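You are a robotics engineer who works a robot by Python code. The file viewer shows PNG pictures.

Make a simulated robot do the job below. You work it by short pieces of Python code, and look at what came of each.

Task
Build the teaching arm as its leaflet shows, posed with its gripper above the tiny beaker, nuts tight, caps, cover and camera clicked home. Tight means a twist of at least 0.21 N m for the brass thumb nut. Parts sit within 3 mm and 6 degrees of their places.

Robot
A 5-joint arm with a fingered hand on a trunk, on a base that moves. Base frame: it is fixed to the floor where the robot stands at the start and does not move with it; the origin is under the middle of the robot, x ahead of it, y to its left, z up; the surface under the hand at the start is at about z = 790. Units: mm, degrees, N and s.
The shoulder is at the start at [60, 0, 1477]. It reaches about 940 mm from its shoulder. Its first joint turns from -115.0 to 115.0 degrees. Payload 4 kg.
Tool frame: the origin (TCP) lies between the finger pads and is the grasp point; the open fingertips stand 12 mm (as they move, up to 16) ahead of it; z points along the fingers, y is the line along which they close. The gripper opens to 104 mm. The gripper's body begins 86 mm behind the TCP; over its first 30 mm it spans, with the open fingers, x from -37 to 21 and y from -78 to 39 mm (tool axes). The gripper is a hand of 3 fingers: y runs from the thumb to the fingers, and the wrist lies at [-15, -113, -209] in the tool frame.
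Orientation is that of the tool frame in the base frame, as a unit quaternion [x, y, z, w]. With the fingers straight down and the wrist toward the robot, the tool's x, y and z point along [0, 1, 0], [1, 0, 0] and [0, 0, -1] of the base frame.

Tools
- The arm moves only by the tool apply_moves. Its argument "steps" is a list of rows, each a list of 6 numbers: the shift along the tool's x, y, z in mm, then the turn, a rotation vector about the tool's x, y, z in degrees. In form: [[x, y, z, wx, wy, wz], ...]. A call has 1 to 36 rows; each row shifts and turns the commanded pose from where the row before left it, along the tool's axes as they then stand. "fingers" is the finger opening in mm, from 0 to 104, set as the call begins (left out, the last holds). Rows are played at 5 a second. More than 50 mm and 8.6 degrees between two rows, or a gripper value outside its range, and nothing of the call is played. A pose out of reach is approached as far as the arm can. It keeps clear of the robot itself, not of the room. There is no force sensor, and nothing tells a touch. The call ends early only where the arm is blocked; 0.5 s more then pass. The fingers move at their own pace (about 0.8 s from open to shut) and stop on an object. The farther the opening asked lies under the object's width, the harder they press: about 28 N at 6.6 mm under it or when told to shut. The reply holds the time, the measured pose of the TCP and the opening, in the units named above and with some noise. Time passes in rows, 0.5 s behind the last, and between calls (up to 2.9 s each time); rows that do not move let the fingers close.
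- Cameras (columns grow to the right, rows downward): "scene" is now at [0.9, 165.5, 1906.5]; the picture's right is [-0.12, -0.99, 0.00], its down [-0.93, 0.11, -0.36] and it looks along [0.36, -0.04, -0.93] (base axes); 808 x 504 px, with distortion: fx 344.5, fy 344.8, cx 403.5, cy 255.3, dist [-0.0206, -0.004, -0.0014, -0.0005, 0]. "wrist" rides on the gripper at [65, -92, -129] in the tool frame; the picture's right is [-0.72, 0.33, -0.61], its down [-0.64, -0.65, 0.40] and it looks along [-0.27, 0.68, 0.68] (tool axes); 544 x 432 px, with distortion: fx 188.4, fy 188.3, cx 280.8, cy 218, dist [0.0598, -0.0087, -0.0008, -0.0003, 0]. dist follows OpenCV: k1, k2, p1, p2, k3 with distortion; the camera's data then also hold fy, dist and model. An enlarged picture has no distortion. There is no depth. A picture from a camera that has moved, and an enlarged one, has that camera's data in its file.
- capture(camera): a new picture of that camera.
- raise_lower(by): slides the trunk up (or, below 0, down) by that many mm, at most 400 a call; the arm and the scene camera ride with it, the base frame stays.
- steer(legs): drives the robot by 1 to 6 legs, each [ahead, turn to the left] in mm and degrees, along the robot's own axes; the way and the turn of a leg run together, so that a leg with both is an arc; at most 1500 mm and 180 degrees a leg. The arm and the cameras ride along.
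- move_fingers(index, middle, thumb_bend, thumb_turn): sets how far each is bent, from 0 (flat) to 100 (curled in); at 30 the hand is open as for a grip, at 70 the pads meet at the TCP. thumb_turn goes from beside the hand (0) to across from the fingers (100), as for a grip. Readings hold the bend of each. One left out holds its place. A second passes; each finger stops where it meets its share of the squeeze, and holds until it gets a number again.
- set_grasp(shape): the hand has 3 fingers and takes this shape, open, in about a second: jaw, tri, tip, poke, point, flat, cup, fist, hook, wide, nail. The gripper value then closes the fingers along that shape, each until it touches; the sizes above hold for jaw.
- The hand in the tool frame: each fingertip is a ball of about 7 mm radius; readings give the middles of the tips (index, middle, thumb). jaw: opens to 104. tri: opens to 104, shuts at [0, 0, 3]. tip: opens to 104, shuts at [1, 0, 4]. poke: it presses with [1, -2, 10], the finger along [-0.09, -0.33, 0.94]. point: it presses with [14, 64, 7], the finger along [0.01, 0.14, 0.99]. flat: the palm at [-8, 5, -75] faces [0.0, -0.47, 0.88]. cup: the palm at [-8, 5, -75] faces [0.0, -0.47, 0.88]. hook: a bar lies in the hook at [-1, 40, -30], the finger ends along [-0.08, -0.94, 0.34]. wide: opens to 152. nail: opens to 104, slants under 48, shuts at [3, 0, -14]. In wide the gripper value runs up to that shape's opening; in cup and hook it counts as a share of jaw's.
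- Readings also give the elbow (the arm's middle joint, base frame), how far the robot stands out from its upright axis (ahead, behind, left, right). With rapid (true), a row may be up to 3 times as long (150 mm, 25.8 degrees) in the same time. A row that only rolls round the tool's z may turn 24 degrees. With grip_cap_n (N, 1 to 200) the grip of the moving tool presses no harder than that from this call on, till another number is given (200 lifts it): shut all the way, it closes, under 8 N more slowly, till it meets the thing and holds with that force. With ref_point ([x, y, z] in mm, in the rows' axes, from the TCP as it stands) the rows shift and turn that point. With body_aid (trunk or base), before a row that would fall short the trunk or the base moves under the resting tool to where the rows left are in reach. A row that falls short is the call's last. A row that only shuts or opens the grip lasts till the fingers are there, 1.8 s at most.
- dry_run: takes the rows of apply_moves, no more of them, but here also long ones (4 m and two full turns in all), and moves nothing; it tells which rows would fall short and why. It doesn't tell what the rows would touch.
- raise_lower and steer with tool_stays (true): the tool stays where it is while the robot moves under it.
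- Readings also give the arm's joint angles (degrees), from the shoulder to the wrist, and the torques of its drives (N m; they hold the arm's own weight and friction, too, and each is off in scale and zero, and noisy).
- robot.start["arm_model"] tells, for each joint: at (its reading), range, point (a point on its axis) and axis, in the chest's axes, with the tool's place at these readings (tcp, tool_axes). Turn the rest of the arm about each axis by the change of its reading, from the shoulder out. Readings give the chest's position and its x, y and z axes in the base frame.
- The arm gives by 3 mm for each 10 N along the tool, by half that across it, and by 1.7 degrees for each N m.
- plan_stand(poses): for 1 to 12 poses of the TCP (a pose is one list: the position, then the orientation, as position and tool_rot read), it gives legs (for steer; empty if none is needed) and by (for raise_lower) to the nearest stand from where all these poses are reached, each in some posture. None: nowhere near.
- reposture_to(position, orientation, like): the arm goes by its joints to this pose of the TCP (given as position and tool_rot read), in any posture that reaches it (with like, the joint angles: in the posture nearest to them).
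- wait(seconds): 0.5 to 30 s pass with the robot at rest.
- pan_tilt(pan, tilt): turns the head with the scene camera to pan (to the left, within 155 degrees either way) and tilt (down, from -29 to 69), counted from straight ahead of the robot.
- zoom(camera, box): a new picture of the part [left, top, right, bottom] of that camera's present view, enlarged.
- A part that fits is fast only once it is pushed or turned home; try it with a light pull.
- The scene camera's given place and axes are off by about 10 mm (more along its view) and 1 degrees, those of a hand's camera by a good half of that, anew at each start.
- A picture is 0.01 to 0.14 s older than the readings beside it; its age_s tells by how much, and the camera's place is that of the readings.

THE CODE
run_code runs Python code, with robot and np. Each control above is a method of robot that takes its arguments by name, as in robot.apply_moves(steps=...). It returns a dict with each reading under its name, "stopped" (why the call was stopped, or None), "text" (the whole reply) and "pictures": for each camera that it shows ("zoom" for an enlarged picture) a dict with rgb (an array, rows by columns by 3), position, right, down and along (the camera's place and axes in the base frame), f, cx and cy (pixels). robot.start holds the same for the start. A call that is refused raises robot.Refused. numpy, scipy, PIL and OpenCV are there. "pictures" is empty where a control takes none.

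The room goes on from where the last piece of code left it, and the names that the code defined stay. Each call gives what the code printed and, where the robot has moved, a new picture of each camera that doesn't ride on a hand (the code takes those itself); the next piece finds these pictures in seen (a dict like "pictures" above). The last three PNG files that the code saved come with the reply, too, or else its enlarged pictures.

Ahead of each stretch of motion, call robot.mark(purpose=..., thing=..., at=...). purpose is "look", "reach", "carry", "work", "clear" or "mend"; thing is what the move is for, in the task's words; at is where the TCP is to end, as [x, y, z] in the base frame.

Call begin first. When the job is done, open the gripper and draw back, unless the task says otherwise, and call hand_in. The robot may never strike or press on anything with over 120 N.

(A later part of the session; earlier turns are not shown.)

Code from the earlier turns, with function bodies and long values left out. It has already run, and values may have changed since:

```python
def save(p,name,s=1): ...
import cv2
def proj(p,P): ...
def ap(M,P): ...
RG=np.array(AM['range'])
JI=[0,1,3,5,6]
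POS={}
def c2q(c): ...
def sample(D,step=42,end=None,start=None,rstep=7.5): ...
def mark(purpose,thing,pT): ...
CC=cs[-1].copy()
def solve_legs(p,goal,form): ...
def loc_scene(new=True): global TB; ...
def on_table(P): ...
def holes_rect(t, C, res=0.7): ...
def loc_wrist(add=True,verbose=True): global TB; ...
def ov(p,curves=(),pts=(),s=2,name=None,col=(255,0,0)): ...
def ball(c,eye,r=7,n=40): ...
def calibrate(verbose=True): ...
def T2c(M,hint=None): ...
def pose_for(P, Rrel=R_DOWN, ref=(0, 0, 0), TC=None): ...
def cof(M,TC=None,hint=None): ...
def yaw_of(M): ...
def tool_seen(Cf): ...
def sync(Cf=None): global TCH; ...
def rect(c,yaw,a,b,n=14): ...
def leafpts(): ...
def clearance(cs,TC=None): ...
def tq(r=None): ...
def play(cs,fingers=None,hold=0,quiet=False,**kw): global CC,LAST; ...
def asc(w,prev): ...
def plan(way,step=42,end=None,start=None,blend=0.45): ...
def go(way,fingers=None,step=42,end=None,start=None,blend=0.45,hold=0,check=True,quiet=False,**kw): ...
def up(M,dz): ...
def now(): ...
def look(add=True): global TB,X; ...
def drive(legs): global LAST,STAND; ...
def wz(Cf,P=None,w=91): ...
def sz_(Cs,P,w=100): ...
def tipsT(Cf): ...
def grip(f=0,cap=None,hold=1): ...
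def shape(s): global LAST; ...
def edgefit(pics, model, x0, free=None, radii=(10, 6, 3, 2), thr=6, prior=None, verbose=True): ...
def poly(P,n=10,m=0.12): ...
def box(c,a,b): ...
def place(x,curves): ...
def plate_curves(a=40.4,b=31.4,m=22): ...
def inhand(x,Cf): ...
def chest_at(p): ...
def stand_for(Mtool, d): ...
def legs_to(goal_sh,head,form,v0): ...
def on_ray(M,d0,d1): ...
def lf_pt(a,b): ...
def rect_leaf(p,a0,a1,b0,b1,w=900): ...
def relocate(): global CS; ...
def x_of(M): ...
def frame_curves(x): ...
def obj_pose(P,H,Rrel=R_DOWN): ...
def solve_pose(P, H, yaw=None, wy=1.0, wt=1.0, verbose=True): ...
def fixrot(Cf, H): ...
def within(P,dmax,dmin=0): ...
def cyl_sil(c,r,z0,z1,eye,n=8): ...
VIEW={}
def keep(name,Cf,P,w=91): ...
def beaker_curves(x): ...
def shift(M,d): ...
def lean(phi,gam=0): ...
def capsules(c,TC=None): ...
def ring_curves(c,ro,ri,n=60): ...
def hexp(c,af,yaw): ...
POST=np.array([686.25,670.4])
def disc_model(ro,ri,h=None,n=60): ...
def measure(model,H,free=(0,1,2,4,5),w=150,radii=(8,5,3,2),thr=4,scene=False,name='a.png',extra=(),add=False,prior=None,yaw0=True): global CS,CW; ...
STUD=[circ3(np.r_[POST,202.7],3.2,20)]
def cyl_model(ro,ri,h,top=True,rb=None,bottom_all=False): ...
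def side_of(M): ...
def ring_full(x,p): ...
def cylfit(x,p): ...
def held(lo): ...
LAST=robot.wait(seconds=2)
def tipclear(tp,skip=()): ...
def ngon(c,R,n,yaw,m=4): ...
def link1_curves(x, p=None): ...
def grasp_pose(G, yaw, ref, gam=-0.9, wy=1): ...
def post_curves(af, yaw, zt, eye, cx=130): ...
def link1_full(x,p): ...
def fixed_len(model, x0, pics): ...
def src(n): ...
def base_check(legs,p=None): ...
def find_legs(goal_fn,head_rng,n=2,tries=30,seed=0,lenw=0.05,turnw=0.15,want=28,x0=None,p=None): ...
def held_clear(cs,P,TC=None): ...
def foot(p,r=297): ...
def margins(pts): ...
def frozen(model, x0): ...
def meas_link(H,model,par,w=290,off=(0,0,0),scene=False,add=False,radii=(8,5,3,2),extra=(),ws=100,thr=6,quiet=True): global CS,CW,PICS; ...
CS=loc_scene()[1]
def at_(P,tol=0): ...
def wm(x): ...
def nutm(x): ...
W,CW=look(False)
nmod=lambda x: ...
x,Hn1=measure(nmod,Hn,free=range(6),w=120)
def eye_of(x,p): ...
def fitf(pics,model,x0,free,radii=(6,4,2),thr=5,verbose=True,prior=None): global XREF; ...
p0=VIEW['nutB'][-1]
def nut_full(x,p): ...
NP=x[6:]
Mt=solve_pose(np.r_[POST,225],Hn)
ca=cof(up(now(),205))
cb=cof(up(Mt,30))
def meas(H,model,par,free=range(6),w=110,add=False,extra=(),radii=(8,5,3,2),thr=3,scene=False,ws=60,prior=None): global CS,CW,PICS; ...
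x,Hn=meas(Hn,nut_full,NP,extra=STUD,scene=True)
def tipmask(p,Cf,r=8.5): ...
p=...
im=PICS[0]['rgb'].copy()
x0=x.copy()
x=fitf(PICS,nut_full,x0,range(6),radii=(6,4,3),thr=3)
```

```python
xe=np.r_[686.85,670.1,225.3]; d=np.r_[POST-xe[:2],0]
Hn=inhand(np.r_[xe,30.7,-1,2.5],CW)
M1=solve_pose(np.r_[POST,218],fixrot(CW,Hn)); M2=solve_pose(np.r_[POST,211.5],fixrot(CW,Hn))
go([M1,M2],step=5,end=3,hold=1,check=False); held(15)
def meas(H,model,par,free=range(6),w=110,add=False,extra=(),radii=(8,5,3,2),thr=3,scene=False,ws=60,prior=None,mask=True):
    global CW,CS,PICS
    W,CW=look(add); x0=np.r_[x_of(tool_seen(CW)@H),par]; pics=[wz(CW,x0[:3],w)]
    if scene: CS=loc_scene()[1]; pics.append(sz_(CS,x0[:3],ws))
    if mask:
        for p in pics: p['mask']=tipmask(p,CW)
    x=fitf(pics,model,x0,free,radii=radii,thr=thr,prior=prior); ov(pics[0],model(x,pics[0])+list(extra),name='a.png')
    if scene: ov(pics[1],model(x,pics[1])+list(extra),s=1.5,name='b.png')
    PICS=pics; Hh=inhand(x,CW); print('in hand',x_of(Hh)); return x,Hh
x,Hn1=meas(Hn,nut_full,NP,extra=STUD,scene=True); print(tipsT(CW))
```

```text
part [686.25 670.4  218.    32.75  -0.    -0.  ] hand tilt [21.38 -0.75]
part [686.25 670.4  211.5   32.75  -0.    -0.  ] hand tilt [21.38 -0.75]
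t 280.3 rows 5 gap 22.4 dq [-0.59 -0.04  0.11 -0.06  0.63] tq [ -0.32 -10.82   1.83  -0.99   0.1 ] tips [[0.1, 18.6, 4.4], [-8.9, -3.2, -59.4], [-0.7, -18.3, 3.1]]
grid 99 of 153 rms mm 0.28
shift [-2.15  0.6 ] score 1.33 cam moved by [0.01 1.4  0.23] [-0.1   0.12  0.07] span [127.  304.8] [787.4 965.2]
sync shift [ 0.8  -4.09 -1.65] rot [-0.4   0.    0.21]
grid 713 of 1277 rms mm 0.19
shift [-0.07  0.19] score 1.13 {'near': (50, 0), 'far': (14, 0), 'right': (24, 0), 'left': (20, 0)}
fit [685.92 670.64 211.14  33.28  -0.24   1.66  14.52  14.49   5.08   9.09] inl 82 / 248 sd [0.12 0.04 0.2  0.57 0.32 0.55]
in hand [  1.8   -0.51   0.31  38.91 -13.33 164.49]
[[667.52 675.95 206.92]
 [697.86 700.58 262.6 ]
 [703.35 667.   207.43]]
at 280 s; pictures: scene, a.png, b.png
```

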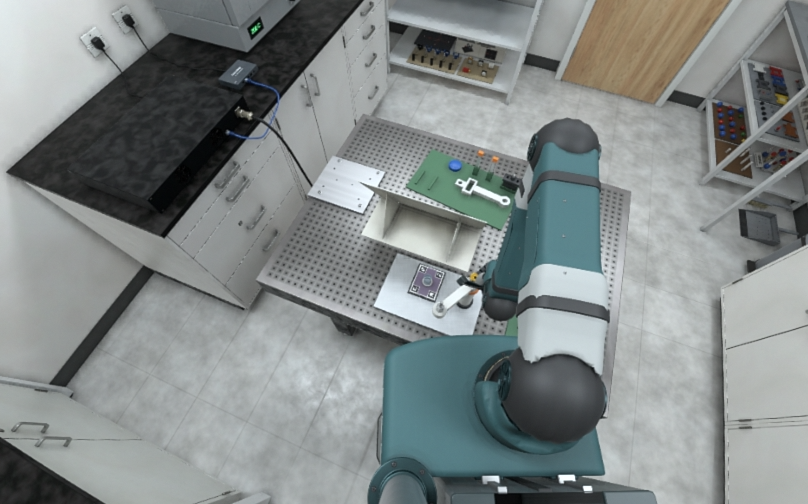

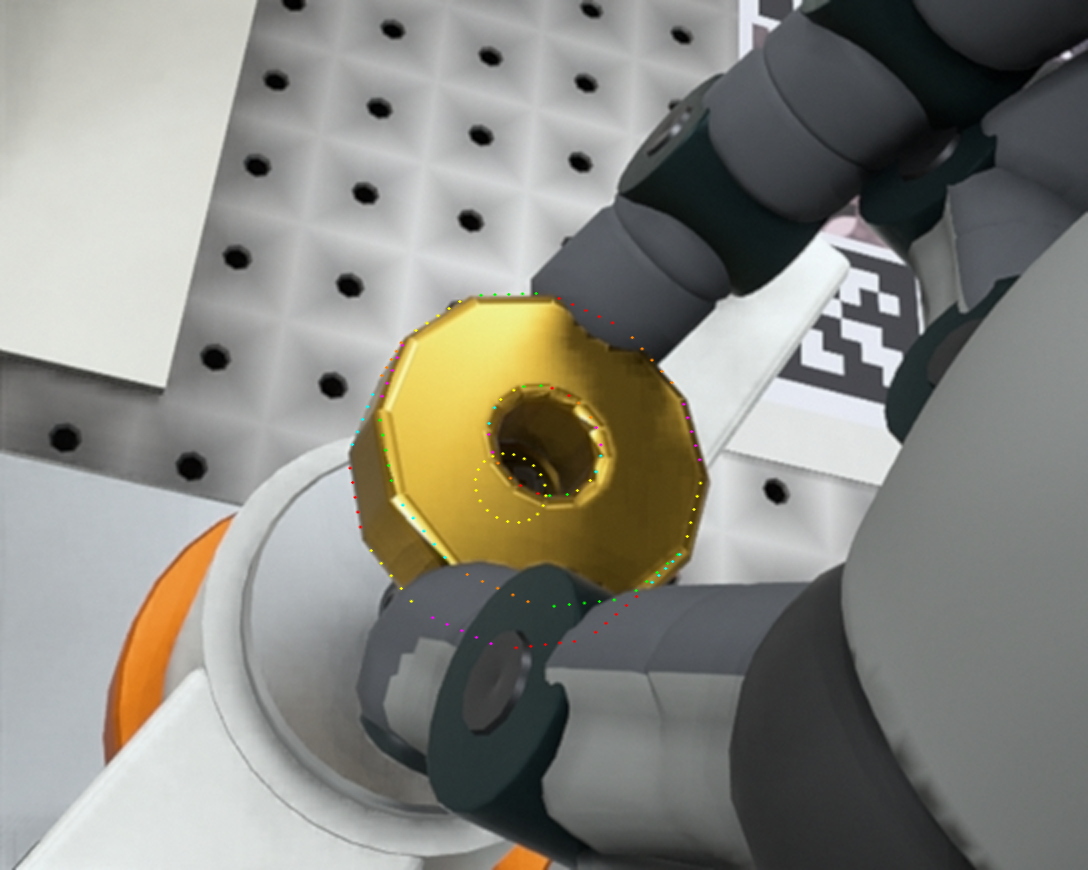

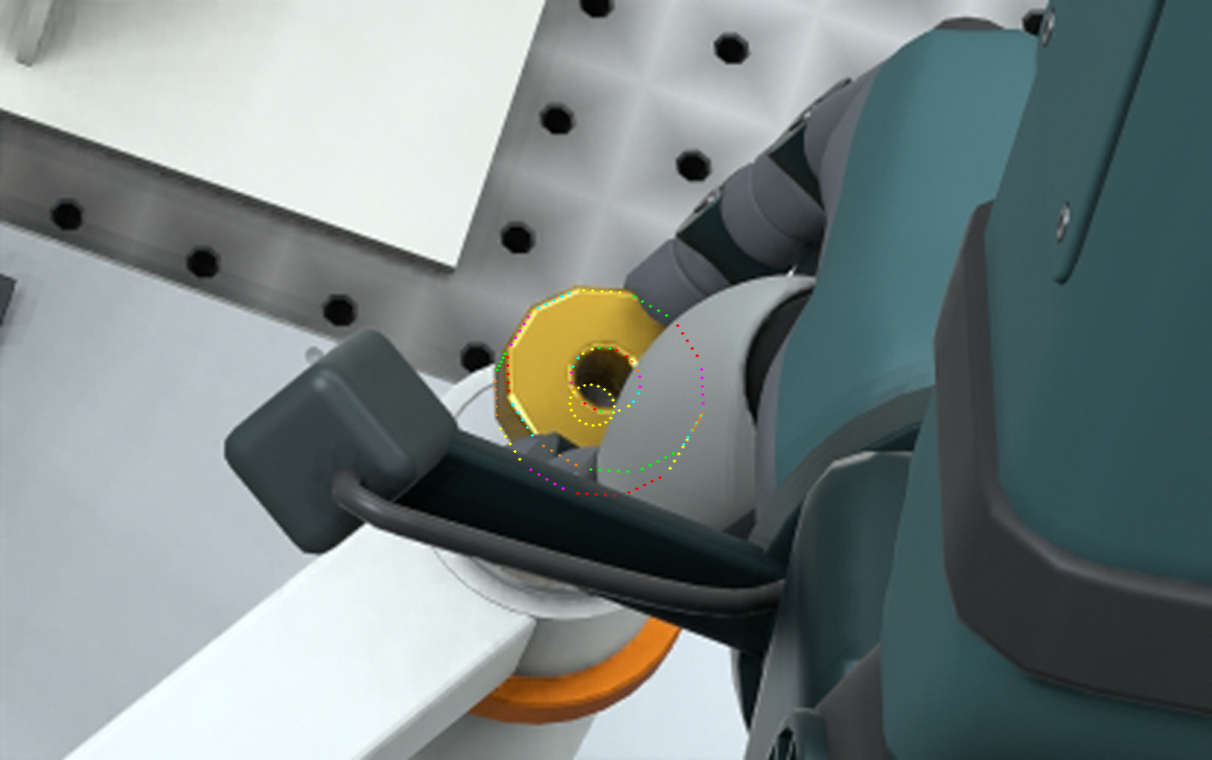

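```python
Hn=Hn1
for dz in (-7,-7):
    go([up(now(),dz)],step=4,end=3,start=4,hold=1,check=False); held(15)
    x,Hn1=meas(Hn,nut_full,NP,extra=STUD,scene=True); print(tipsT(CW)[[0,2]])
    if np.linalg.norm(Hn1[:3,3]-Hn[:3,3])>1.5: break
```

```text
t 281.0 rows 3 gap 22.0 dq [-0.59  0.12 -0.   -0.    0.63] tq [  0.17 -11.04   1.84  -0.98   0.02] tips [[0.1, 18.6, 4.4], [-8.9, -3.2, -59.4], [-0.7, -18.3, 3.1]]
grid 112 of 178 rms mm 0.28
shift [-0.09 -0.12] score 1.39 cam moved by [ 0.63  0.86 -0.28] [-0.1   0.08  0.03] span [127.  330.2] [787.4 965.2]
sync shift [ 0.83 -3.98 -2.42] rot [-0.37 -0.05  0.17]
grid 720 of 1311 rms mm 0.22
shift [-0.06  0.23] score 1.13 {'near': (50, 0), 'far': (14, 0), 'right': (24, 0), 'left': (20, 0)}
fit [685.98 671.03 202.72  33.59   0.48   4.97  14.52  14.49   5.08   9.09] inl 88 / 243 sd [0.14 0.04 0.23 0.5  0.32 0.47]
in hand [  1.27  -0.56   0.8   38.35 -13.92 167.73]
[[667.46 676.07 199.14]
 [703.28 667.09 199.68]]
t 281.7 rows 3 gap 22.0 dq [-0.59  0.09 -0.    0.03  0.63] tq [ -0.33 -10.68   1.64  -1.05   0.09] tips [[0.1, 18.6, 4.4], [-8.9, -3.2, -59.4], [-0.7, -19.0, 3.6]]
grid 111 of 177 rms mm 0.27
shift [-1.02  0.3 ] score 1.40 cam moved by [ 0.51  0.64 -0.26] [-0.04  0.14  0.04] span [ 50.8 330.2] [787.4 965.2]
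sync shift [ 0.41 -4.54 -1.96] rot [-0.4  -0.01  0.19]
grid 720 of 1315 rms mm 0.22
shift [-0.06  0.22] score 1.13 {'near': (48, 0), 'far': (14, 0), 'right': (24, 0), 'left': (22, 0)}
fit [685.31 670.4  196.27  33.57   0.15  -0.07  14.52  14.49   5.08   9.09] inl 82 / 248 sd [0.15 0.05 0.27 0.65 0.31 0.55]
in hand [  1.58  -0.19   0.84  38.5  -13.62 162.67]
[[667.22 675.62 192.61]
 [703.66 666.29 192.66]]
at 282 s; pictures: scene, a.png, b.png
```

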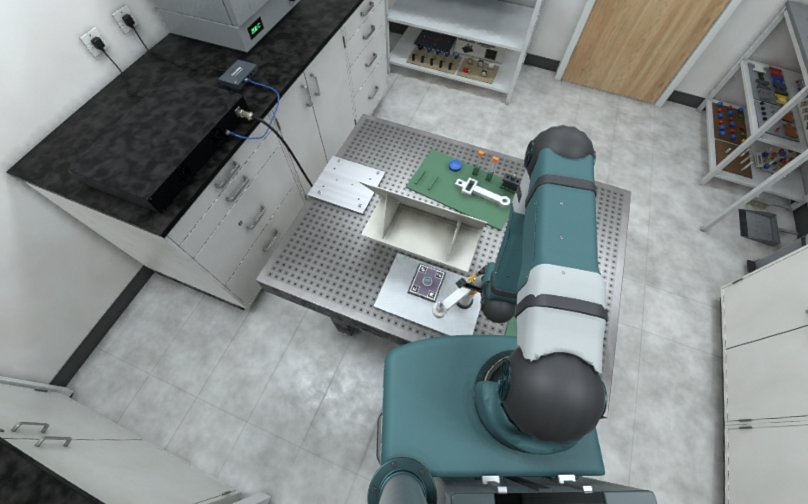

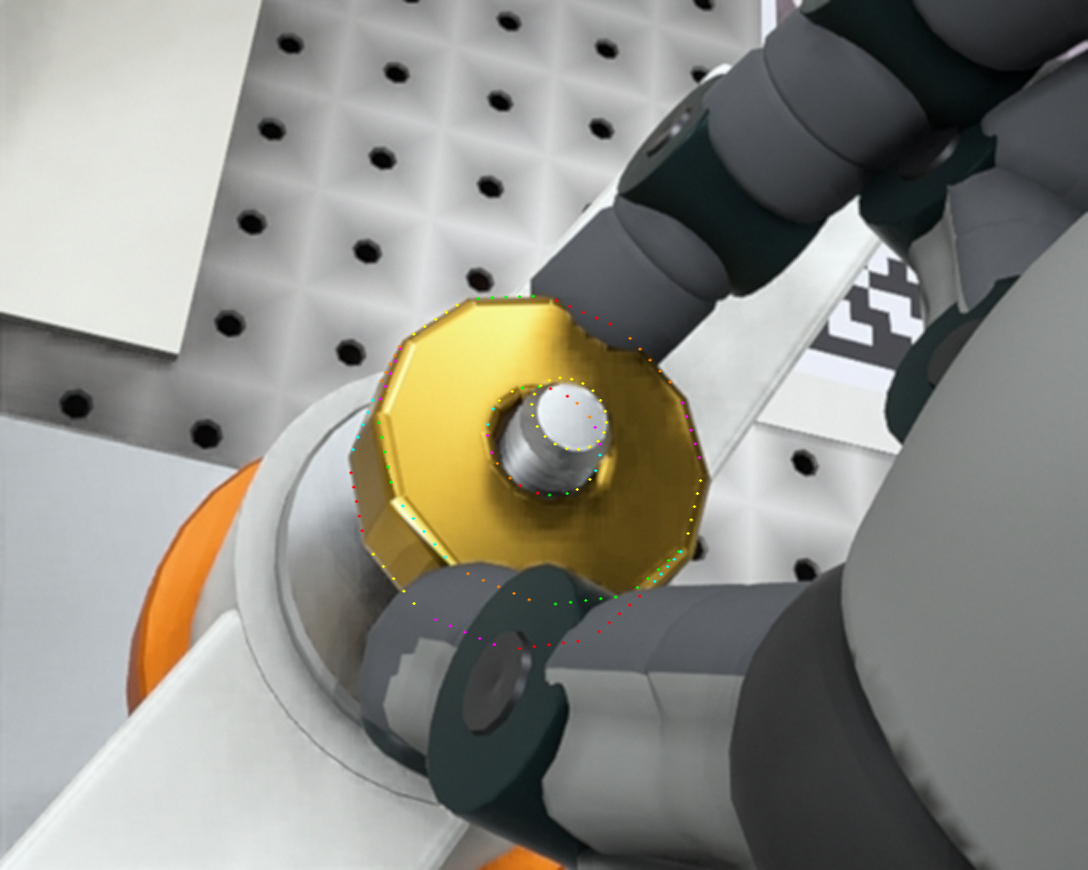

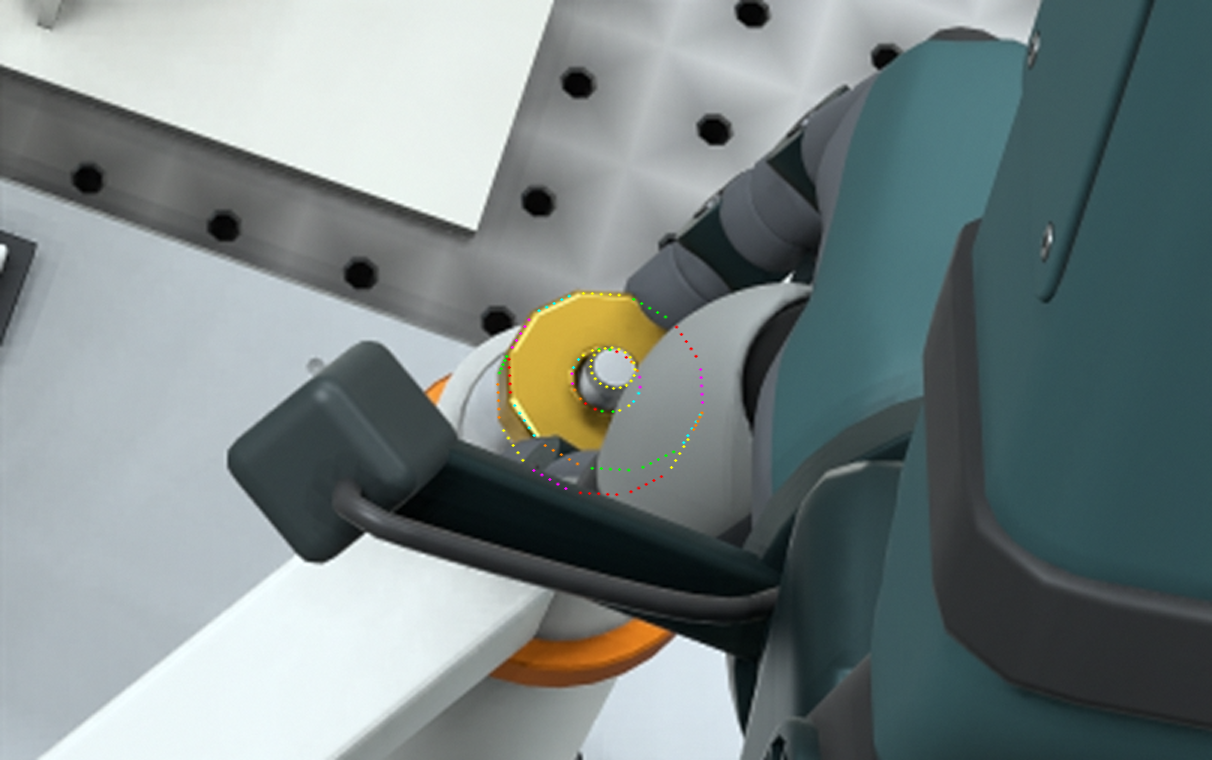

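```python
Hn=Hn1
go([shift(now(),[0.5,0,-5.5])],step=3,end=2,start=3,hold=1,check=False); held(15)
x,Hn1=meas(Hn,nut_full,NP,extra=STUD,scene=True); print(tipsT(CW)[[0,2]])
```

```text
t 282.4 rows 3 gap 22.0 dq [-0.57 -0.1   0.12 -0.01  0.61] tq [ 0.   -9.98  1.81 -0.18 -0.06] tips [[0.5, 17.6, 4.8], [-8.9, -3.2, -59.4], [0.9, -19.9, 4.0]]
grid 99 of 161 rms mm 0.32
shift [-1.    1.23] score 1.45 cam moved by [-0.08  0.81  0.3 ] [ 0.    0.06 -0.02] span [152.4 330.2] [787.4 965.2]
sync shift [-0.06 -4.3  -1.13] rot [-0.36  0.03  0.15]
grid 726 of 1309 rms mm 0.23
shift [-0.08  0.17] score 1.14 {'near': (49, 0), 'far': (14, 0), 'right': (24, 0), 'left': (23, 0)}
fit [686.35 670.11 193.6   32.11   0.1   -2.77  14.52  14.49   5.08   9.09] inl 78 / 248 sd [0.14 0.05 0.23 0.54 0.26 0.41]
in hand [  2.6   -0.91  -0.7   39.93 -13.96 160.29]
[[668.48 675.14 187.93]
 [704.52 664.74 188.39]]
at 282 s; pictures: scene, a.png, b.png
```

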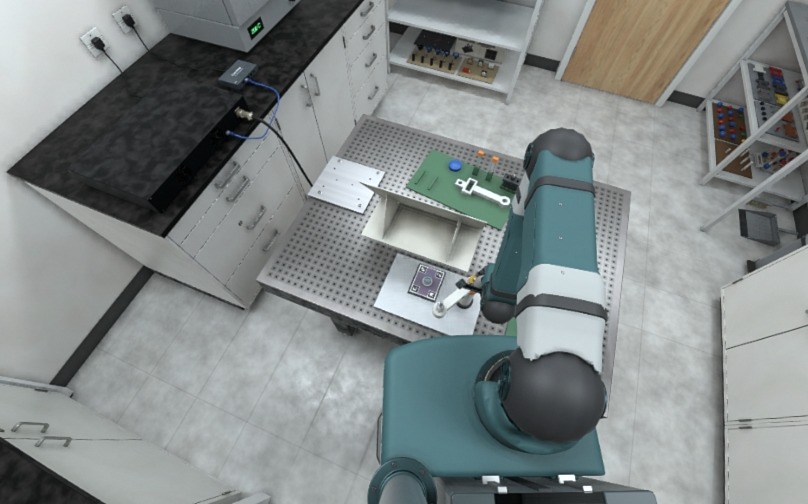

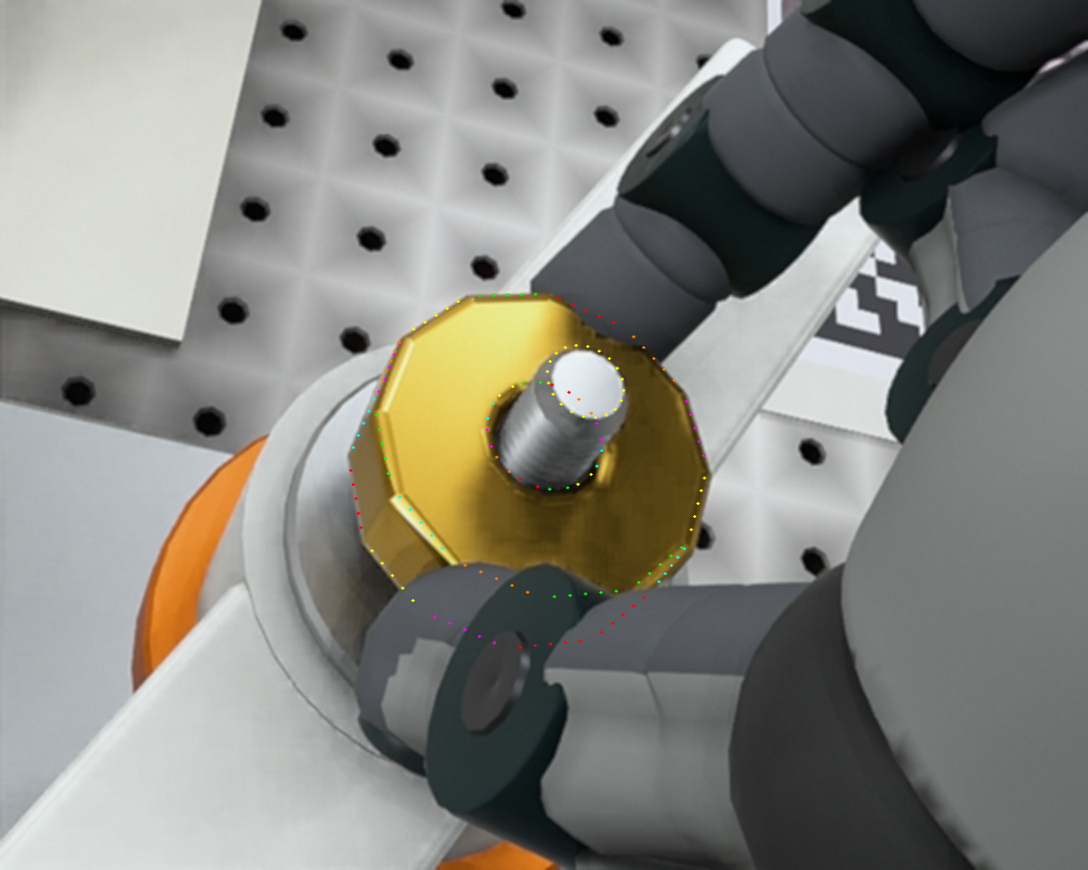

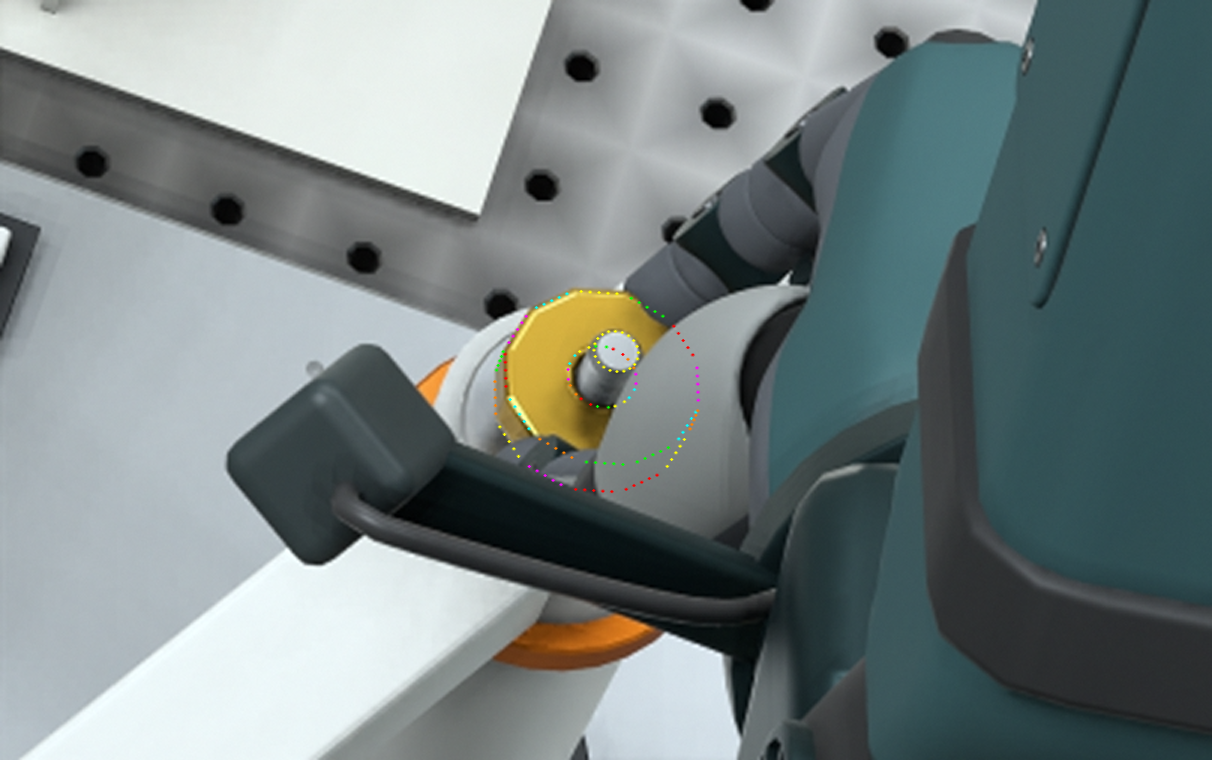

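```python
REFN=np.array([0.0,-0.6,3.8])
def npose(P,phi,gam=-0.9): return pose_for(P,lean(phi,gam),REFN)
print(RG[JI])
for ph in (-42,-36,-20,0,21,36,42):
    M=npose(np.r_[POST,187.5],ph); c=cof(M); print(ph,round(yaw_of(M),1),c2q(c),clearance([c]))
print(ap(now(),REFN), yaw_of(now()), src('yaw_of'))
```

```text
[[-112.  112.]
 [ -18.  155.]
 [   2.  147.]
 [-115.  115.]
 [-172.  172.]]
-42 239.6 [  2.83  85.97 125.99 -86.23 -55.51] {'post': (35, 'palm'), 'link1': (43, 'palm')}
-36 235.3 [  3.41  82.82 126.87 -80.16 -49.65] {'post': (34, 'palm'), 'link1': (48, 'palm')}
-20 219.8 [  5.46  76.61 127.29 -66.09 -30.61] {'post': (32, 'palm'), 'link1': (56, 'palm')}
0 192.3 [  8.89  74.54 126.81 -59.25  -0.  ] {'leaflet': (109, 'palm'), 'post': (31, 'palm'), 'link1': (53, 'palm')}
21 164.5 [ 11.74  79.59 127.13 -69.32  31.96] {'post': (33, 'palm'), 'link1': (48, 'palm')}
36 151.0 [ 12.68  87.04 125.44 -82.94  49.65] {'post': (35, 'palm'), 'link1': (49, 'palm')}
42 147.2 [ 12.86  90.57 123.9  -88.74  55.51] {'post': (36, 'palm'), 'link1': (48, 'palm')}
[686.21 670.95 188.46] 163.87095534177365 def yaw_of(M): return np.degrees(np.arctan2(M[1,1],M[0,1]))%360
at 282 s; pictures: none, as the robot has not moved
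```

```python
def arc(P0,P1,ph0,ph1,rstep=7.0,end=3,start=3.5):
    D=np.array([cof(npose(np.array(P0)+(np.array(P1)-np.array(P0))*t,ph0+(ph1-ph0)*t)) for t in np.linspace(0,1,120)])
    D+=np.outer(np.clip(1-np.linspace(0,1,120)*4,0,1),CC-D[0])
    return sample(D,42,end*42/7.5,start*42/7.5,rstep)
def nutyaw(zguess,y0,name='a.png',C=None,scene=False,tries=(0,10,20)):
    global CW,CS,PICS
    C=POST if C is None else C
    W,CW=look(False); P=np.r_[C[:2],zguess]; pics=[wz(CW,P,100)]
    if scene: CS=loc_scene()[1]; pics.append(sz_(CS,P,50))
    for p in pics: p['mask']=tipmask(p,CW)
    res=[]
    for a in tries:
        x=fitf(pics,nut_full,np.r_[P,y0+a,0,0,NP],[2,3],radii=(8,5,3),thr=3,verbose=False); res.append(x)
    print('nut z,yaw%30',[(round(x[2],2),round(x[3]%30,1)) for x in res]); x=res[np.argsort([abs((r[3]-np.median([q[3]%30 for q in res])+15)%30-15) for r in res])[0]]
    if name: ov(pics[0],nut_full(x,pics[0]),name=name)
    PICS=pics; tp=tipsT(CW); print('tips mid',(tp[0]+tp[2])/2,'yaw',yaw_of(tool_seen(CW))); return x
mark('work','brass thumb nut',np.r_[POST,188])
P0=ap(now(),REFN); cs=arc(P0,np.r_[POST,188.3],21.4,38)
play(cs,hold=1)
x=nutyaw(192.5,18,scene=True)
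```

```text
t 283.8 rows 6 gap 22.5 dq [-0.65 -0.16  0.17  0.09  0.43] tq [-1.01 -9.32  2.21 -0.51 -0.01] tips [[-0.7, 18.5, 3.7], [-8.9, -3.2, -59.4], [0.4, -18.8, 1.6]]
grid 102 of 196 rms mm 0.33
shift [-1.64 -0.08] score 1.18 cam moved by [ 0.23 -0.19  0.41] [-0.02  0.12  0.05] span [ 76.2 304.8] [ 787.4 1041.4]
sync shift [ 0.33 -4.3  -0.62] rot [-0.19 -0.08  0.47]
grid 767 of 1345 rms mm 0.21
shift [0.04 0.14] score 1.18 {'near': (51, 0), 'far': (14, 0), 'right': (24, 0), 'left': (27, 0)}
nut z,yaw%30 [(np.float64(192.97), np.float64(22.7)), (np.float64(192.98), np.float64(24.7)), (np.float64(192.92), np.float64(3.4))]
tips mid [686.49 671.35 189.53] yaw 150.13851212983124
at 284 s; pictures: scene, a.png
```

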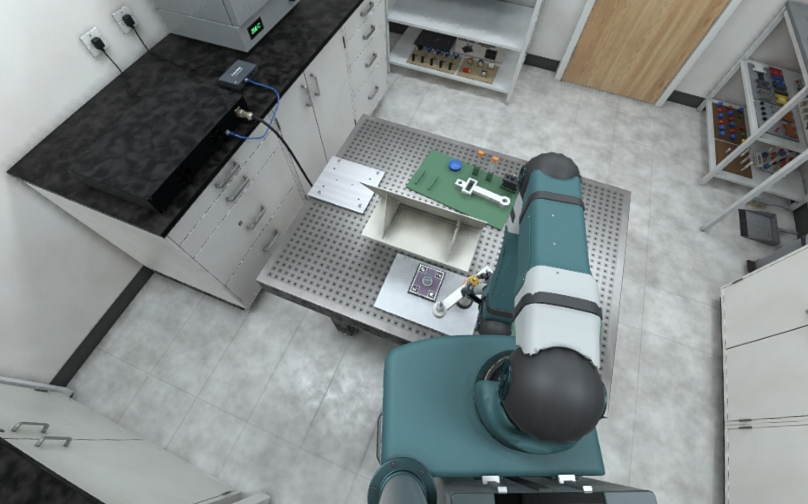

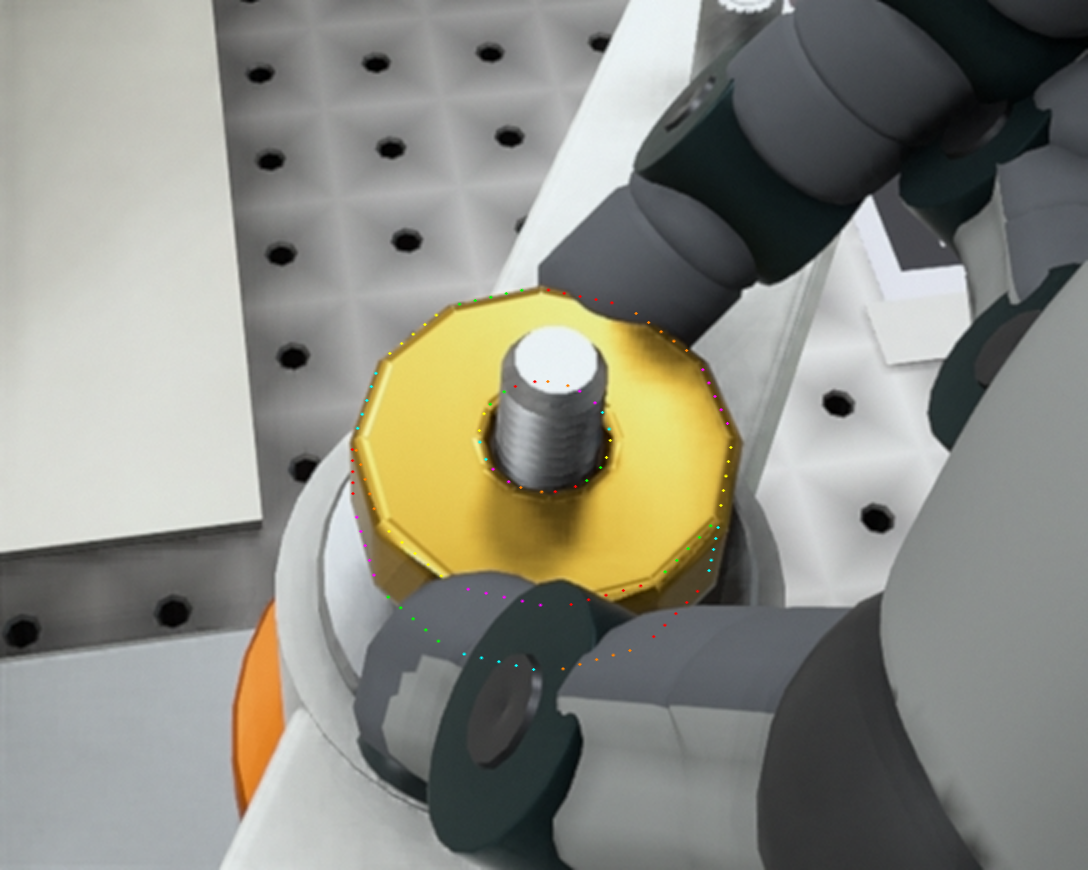

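```python
def yawscan(p,C,z,R=14.75):
    im=cv2.GaussianBlur(p['rgb'].astype(np.float32),(0,0),0.8); out=[]
    a=np.radians(np.arange(0,360,1.5)); rr=np.arange(12.5,17,0.08)
    P=np.stack([C[0]+np.outer(np.cos(a),rr),C[1]+np.outer(np.sin(a),rr),np.full((len(a),len(rr)),z)],-1)
    U=proj(p,P.reshape(-1,3)).reshape(len(a),len(rr),2).astype(np.float32); v=cv2.remap(im,U[...,0],U[...,1],cv2.INTER_CUBIC)
    ye=(np.minimum(v[...,0],v[...,1])-v[...,2])/(v.sum(-1)/3+20); g=np.maximum(0,ye[:,:-2]-ye[:,2:]); rm=rr[1:-1]
    eye=np.array(p['position'])-[C[0],C[1],z]; far=(np.cos(a)*eye[0]+np.sin(a)*eye[1])<10
    ok=far&(g.max(1)>0.08)
    if 'mask' in p: ok&=~p['mask'][U[:,28,1].astype(int).clip(0,im.shape[0]-1),U[:,28,0].astype(int).clip(0,im.shape[1]-1)]
    w=g**3; r=(w*rm).sum(1)/(w.sum(1)+1e-12); aa=a[ok]; r=r[ok]; best=[]
    for y in np.arange(0,30,0.5):
        sh=np.cos(np.radians(15))/np.cos(((aa-np.radians(y))%np.radians(30))-np.radians(15)); A=np.c_[sh,np.cos(aa),np.sin(aa)]
        k=np.linalg.lstsq(A,r,rcond=None)[0]; e=r-A@k; wt=1/(1+(e/0.15)**2); k=np.linalg.lstsq(A*wt[:,None],r*wt,rcond=None)[0]; e=r-A@k
        best.append((np.log1p((e/0.1)**2).mean(),y,k))
    b=min(best,key=lambda t:t[0]); return b[1],round(b[0],2),round(max(t[0] for t in best),2),b[2].round(2),int(ok.sum())
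print([yawscan(p,POST,192.7) for p in PICS])
def nutlook(z,C=None,name='a.png',scene=False):
    global CW,CS,PICS
    C=POST if C is None else C
    W,CW=look(False); P=np.r_[C[:2],z]; PICS=[wz(CW,P,100)]
    if scene: CS=loc_scene()[1]; PICS.append(sz_(CS,P,50))
    for p in PICS: p['mask']=tipmask(p,CW)
    r=[yawscan(p,C,z-0.3) for p in PICS]; print('yaw scan',r); x=np.r_[P,r[0][0],0,0,NP]
    x=fitf(PICS,nut_full,x,[2],radii=(8,5,3),thr=3,verbose=False)
    if name: ov(PICS[0],nut_full(x,PICS[0]),name=name)
    tp=tipsT(CW); print('nut z %.2f'%x[2],'tips mid',(tp[0]+tp[2])/2,'hand yaw %.1f'%yaw_of(tool_seen(CW))); return x
mark('work','brass thumb nut',np.r_[POST,188])
play([CC],fingers=38,hold=1,quiet=True)
play(arc(ap(now(),REFN),np.r_[POST,188.3],38,-38,rstep=8),hold=1)
x=nutlook(192.7)
```

```text
[(np.float64(22.5), np.float64(0.11), np.float64(1.69), array([14.68,  0.39,  0.12]), 70), (np.float64(22.0), np.float64(0.29), np.float64(1.9), array([14.8 , -0.05,  0.19]), 80)]
t 288.7 rows 17 gap 35.8 dq [-0.51 -0.25  0.32  0.03  0.37] tq [ -0.43 -10.82   2.54  -0.9    0.15] tips [[-0.3, 26.8, 4.1], [-8.4, -4.8, -47.5], [0.5, -27.1, 3.0]]
grid 68 of 116 rms mm 0.23
shift [1.45 0.05] score 1.29 cam moved by [ 1.18 -0.17 -1.83] [0.02 0.19 0.05] span [254. 127.] [736.6 863.6]
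sync shift [ 1.3  -4.12 -0.81] rot [-0.14  0.12  0.4 ]
code139:15: RuntimeWarning: Mean of empty slice.
  best.append((np.log1p((e/0.1)**2).mean(),y,k))
numpy/_core/_methods.py:144: RuntimeWarning: invalid value encountered in scalar divide
  ret = ret.dtype.type(ret / rcount)
yaw scan [(np.float64(0.0), np.float64(nan), np.float64(nan), array([0., 0., 0.]), 0)]
nut z 193.04 tips mid [686.86 669.93 188.15] hand yaw 237.2
at 289 s; pictures: scene, a.png
```

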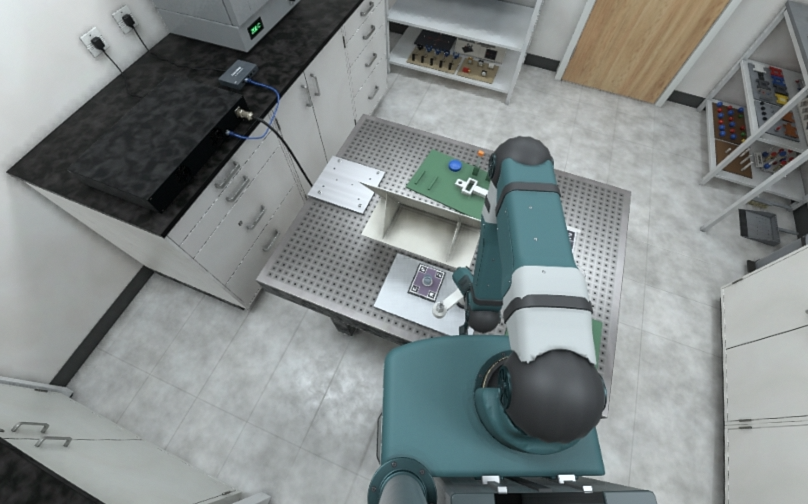

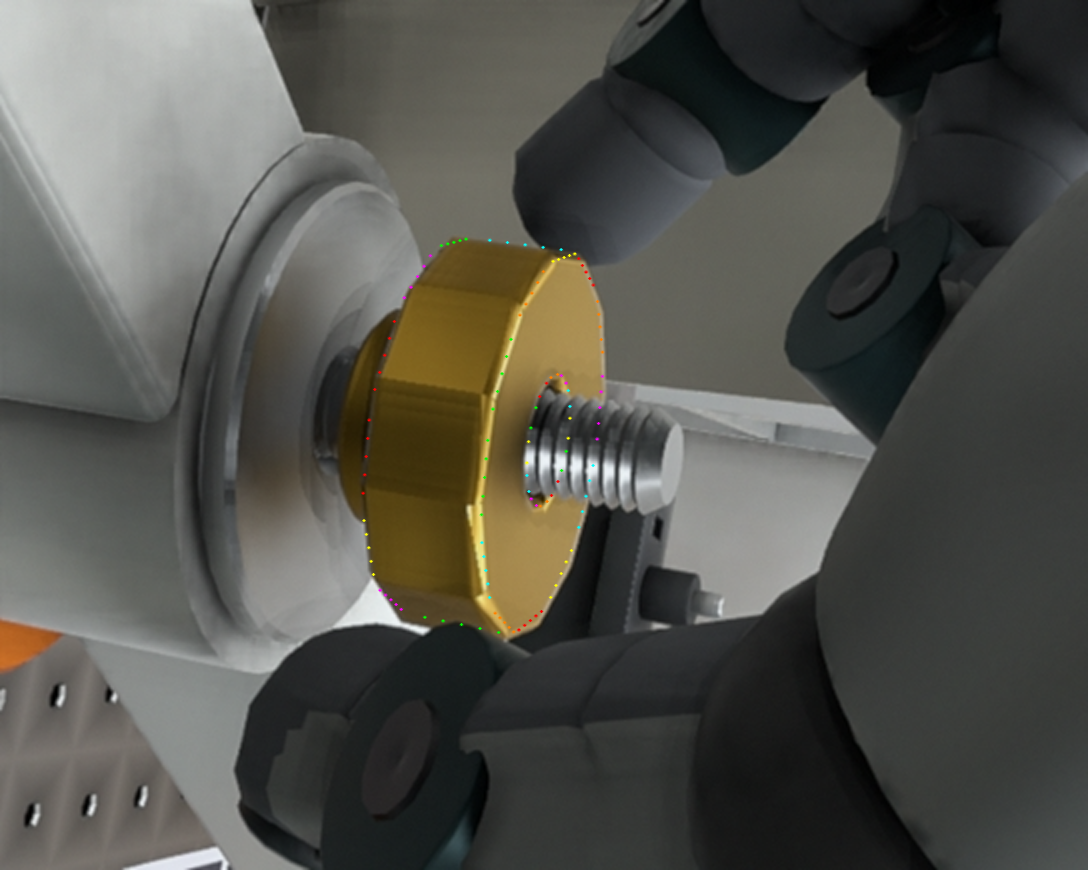

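```python
VIEW['nutside']=[PICS[0]]
play([CC],fingers=10,hold=2,grip_cap_n=15.)
cs=arc(ap(now(),REFN),np.r_[POST,188.0],-38,38)
play(cs[:10]); play(cs[9:],hold=1)
x=nutlook(192.5,scene=True)
```

```text
t 290.0 rows 2 gap 23.0 dq [-0.51 -0.25  0.22  0.13  0.47] tq [ -1.12 -10.63   2.48  -0.98   0.19] tips [[0.2, 18.0, 3.4], [-7.9, -3.2, -53.9], [0.7, -19.5, 2.7]]
t 292.2 rows 9 gap 22.7 dq [-0.57 -0.23  0.1   0.54  0.15] tq [  0.79 -10.77   1.1   -0.75   0.06] tips [[0.2, 18.0, 3.4], [-8.2, -1.6, -59.4], [-0.8, -18.8, 3.1]]
t 294.4 rows 10 gap 22.6 dq [-0.66 -0.06  0.12  0.14  0.43] tq [  0.07 -11.44   1.1   -1.41   0.2 ] tips [[-1.1, 17.7, 3.1], [-8.2, -1.6, -59.4], [0.1, -20.3, 3.5]]
grid 110 of 208 rms mm 0.35
shift [-1.41  1.79] score 1.16 cam moved by [-0.68  0.65 -0.55] [ 0.12  0.08 -0.  ] span [101.6 304.8] [ 787.4 1066.8]
sync shift [-0.13 -4.36 -1.1 ] rot [-0.18 -0.11  0.4 ]
grid 765 of 1349 rms mm 0.18
shift [-0.13  0.12] score 1.16 {'near': (51, 0), 'far': (14, 0), 'right': (24, 0), 'left': (27, 0)}
yaw scan [(np.float64(26.0), np.float64(0.11), np.float64(1.68), array([14.69,  0.06, -0.02]), 71), (np.float64(25.0), np.float64(0.24), np.float64(1.86), array([14.82, -0.1 ,  0.29]), 80)]
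nut z 192.14 tips mid [686.35 670.07 187.89] hand yaw 150.1
at 294 s; pictures: scene, a.png
```

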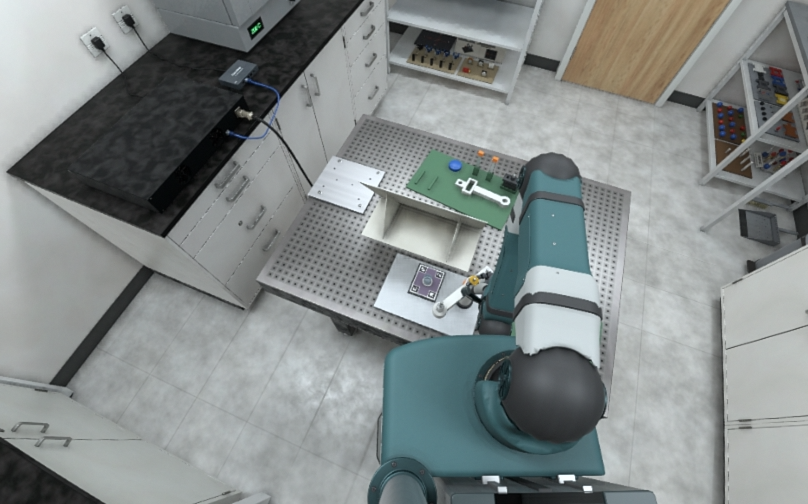

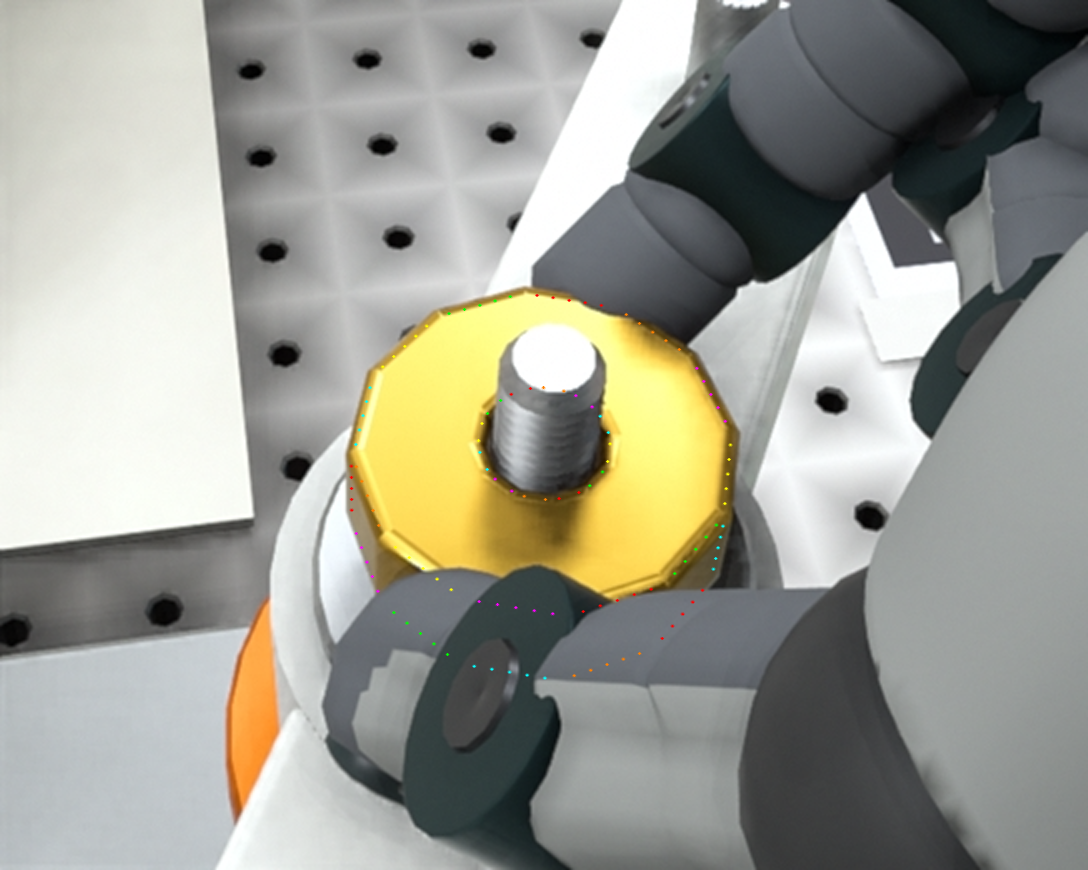

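```python
def back(P,z,ph=38,f=38):
    play([CC],fingers=f,hold=1,quiet=True)
    play(arc(ap(now(),REFN),np.r_[P[:2],z],ph,-ph,rstep=8),hold=1,quiet=True)
def side(P,z,y,name='b.png'):
    global CW
    W,CW=look(False); p=wz(CW,np.r_[P[:2],z-5],100); p['mask']=tipmask(p,CW)
    x=fitf([p],nut_full,np.r_[P[:2],z,y,0,0,NP],[2],radii=(8,5,3),thr=3,verbose=False); ov(p,nut_full(x,p),name=name); VIEW['nutside'].append(p)
    tp=tipsT(CW); print('side: nut z %.2f'%x[2],'tips mid',(tp[0]+tp[2])/2); return x
def stroke(P,z,cap=15.,ph=38,f=10):
    play([CC],fingers=f,hold=2,quiet=True,grip_cap_n=float(cap))
    play(arc(ap(now(),REFN),np.r_[P[:2],z],-ph,ph),hold=1)
back(POST,187.6); xs=side(POST,192.2,25.5)
stroke(POST,xs[2]-5.3); x=nutlook(xs[2]-0.7,scene=True)
```

```text
grid 66 of 118 rms mm 0.26
shift [ 4.51 -0.18] score 1.17 cam moved by [ 1.91 -0.11 -2.24] [-0.05  0.07  0.1 ] span [254. 127.] [736.6 863.6]
sync shift [ 0.83 -4.27 -1.16] rot [-0.08 -0.12  0.42]
side: nut z 192.74 tips mid [686.63 670.57 187.82]
t 304.6 rows 19 gap 24.7 dq [-0.59 -0.14  0.14  0.2   0.33] tq [  1.88 -10.51   1.74  -1.31   0.18] tips [[1.3, 18.1, 3.1], [-8.8, -3.1, -59.6], [0.5, -19.3, 4.2]]
grid 108 of 206 rms mm 0.32
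shift [-2.7   0.39] score 1.07 cam moved by [-0.84  0.09  0.86] [-0.    0.07  0.04] span [127.  304.8] [ 787.4 1066.8]
sync shift [ 0.81 -3.67  0.23] rot [-0.06 -0.19  0.5 ]
grid 767 of 1351 rms mm 0.20
shift [-0.09  0.1 ] score 1.17 {'near': (51, 0), 'far': (14, 0), 'right': (24, 0), 'left': (27, 0)}
yaw scan [(np.float64(28.5), np.float64(0.13), np.float64(1.77), array([14.69,  0.03,  0.11]), 71), (np.float64(27.5), np.float64(0.24), np.float64(1.79), array([14.84, -0.13,  0.19]), 82)]
nut z 192.13 tips mid [685.64 669.72 188.3 ] hand yaw 150.1
at 305 s; pictures: scene, b.png, a.png
```

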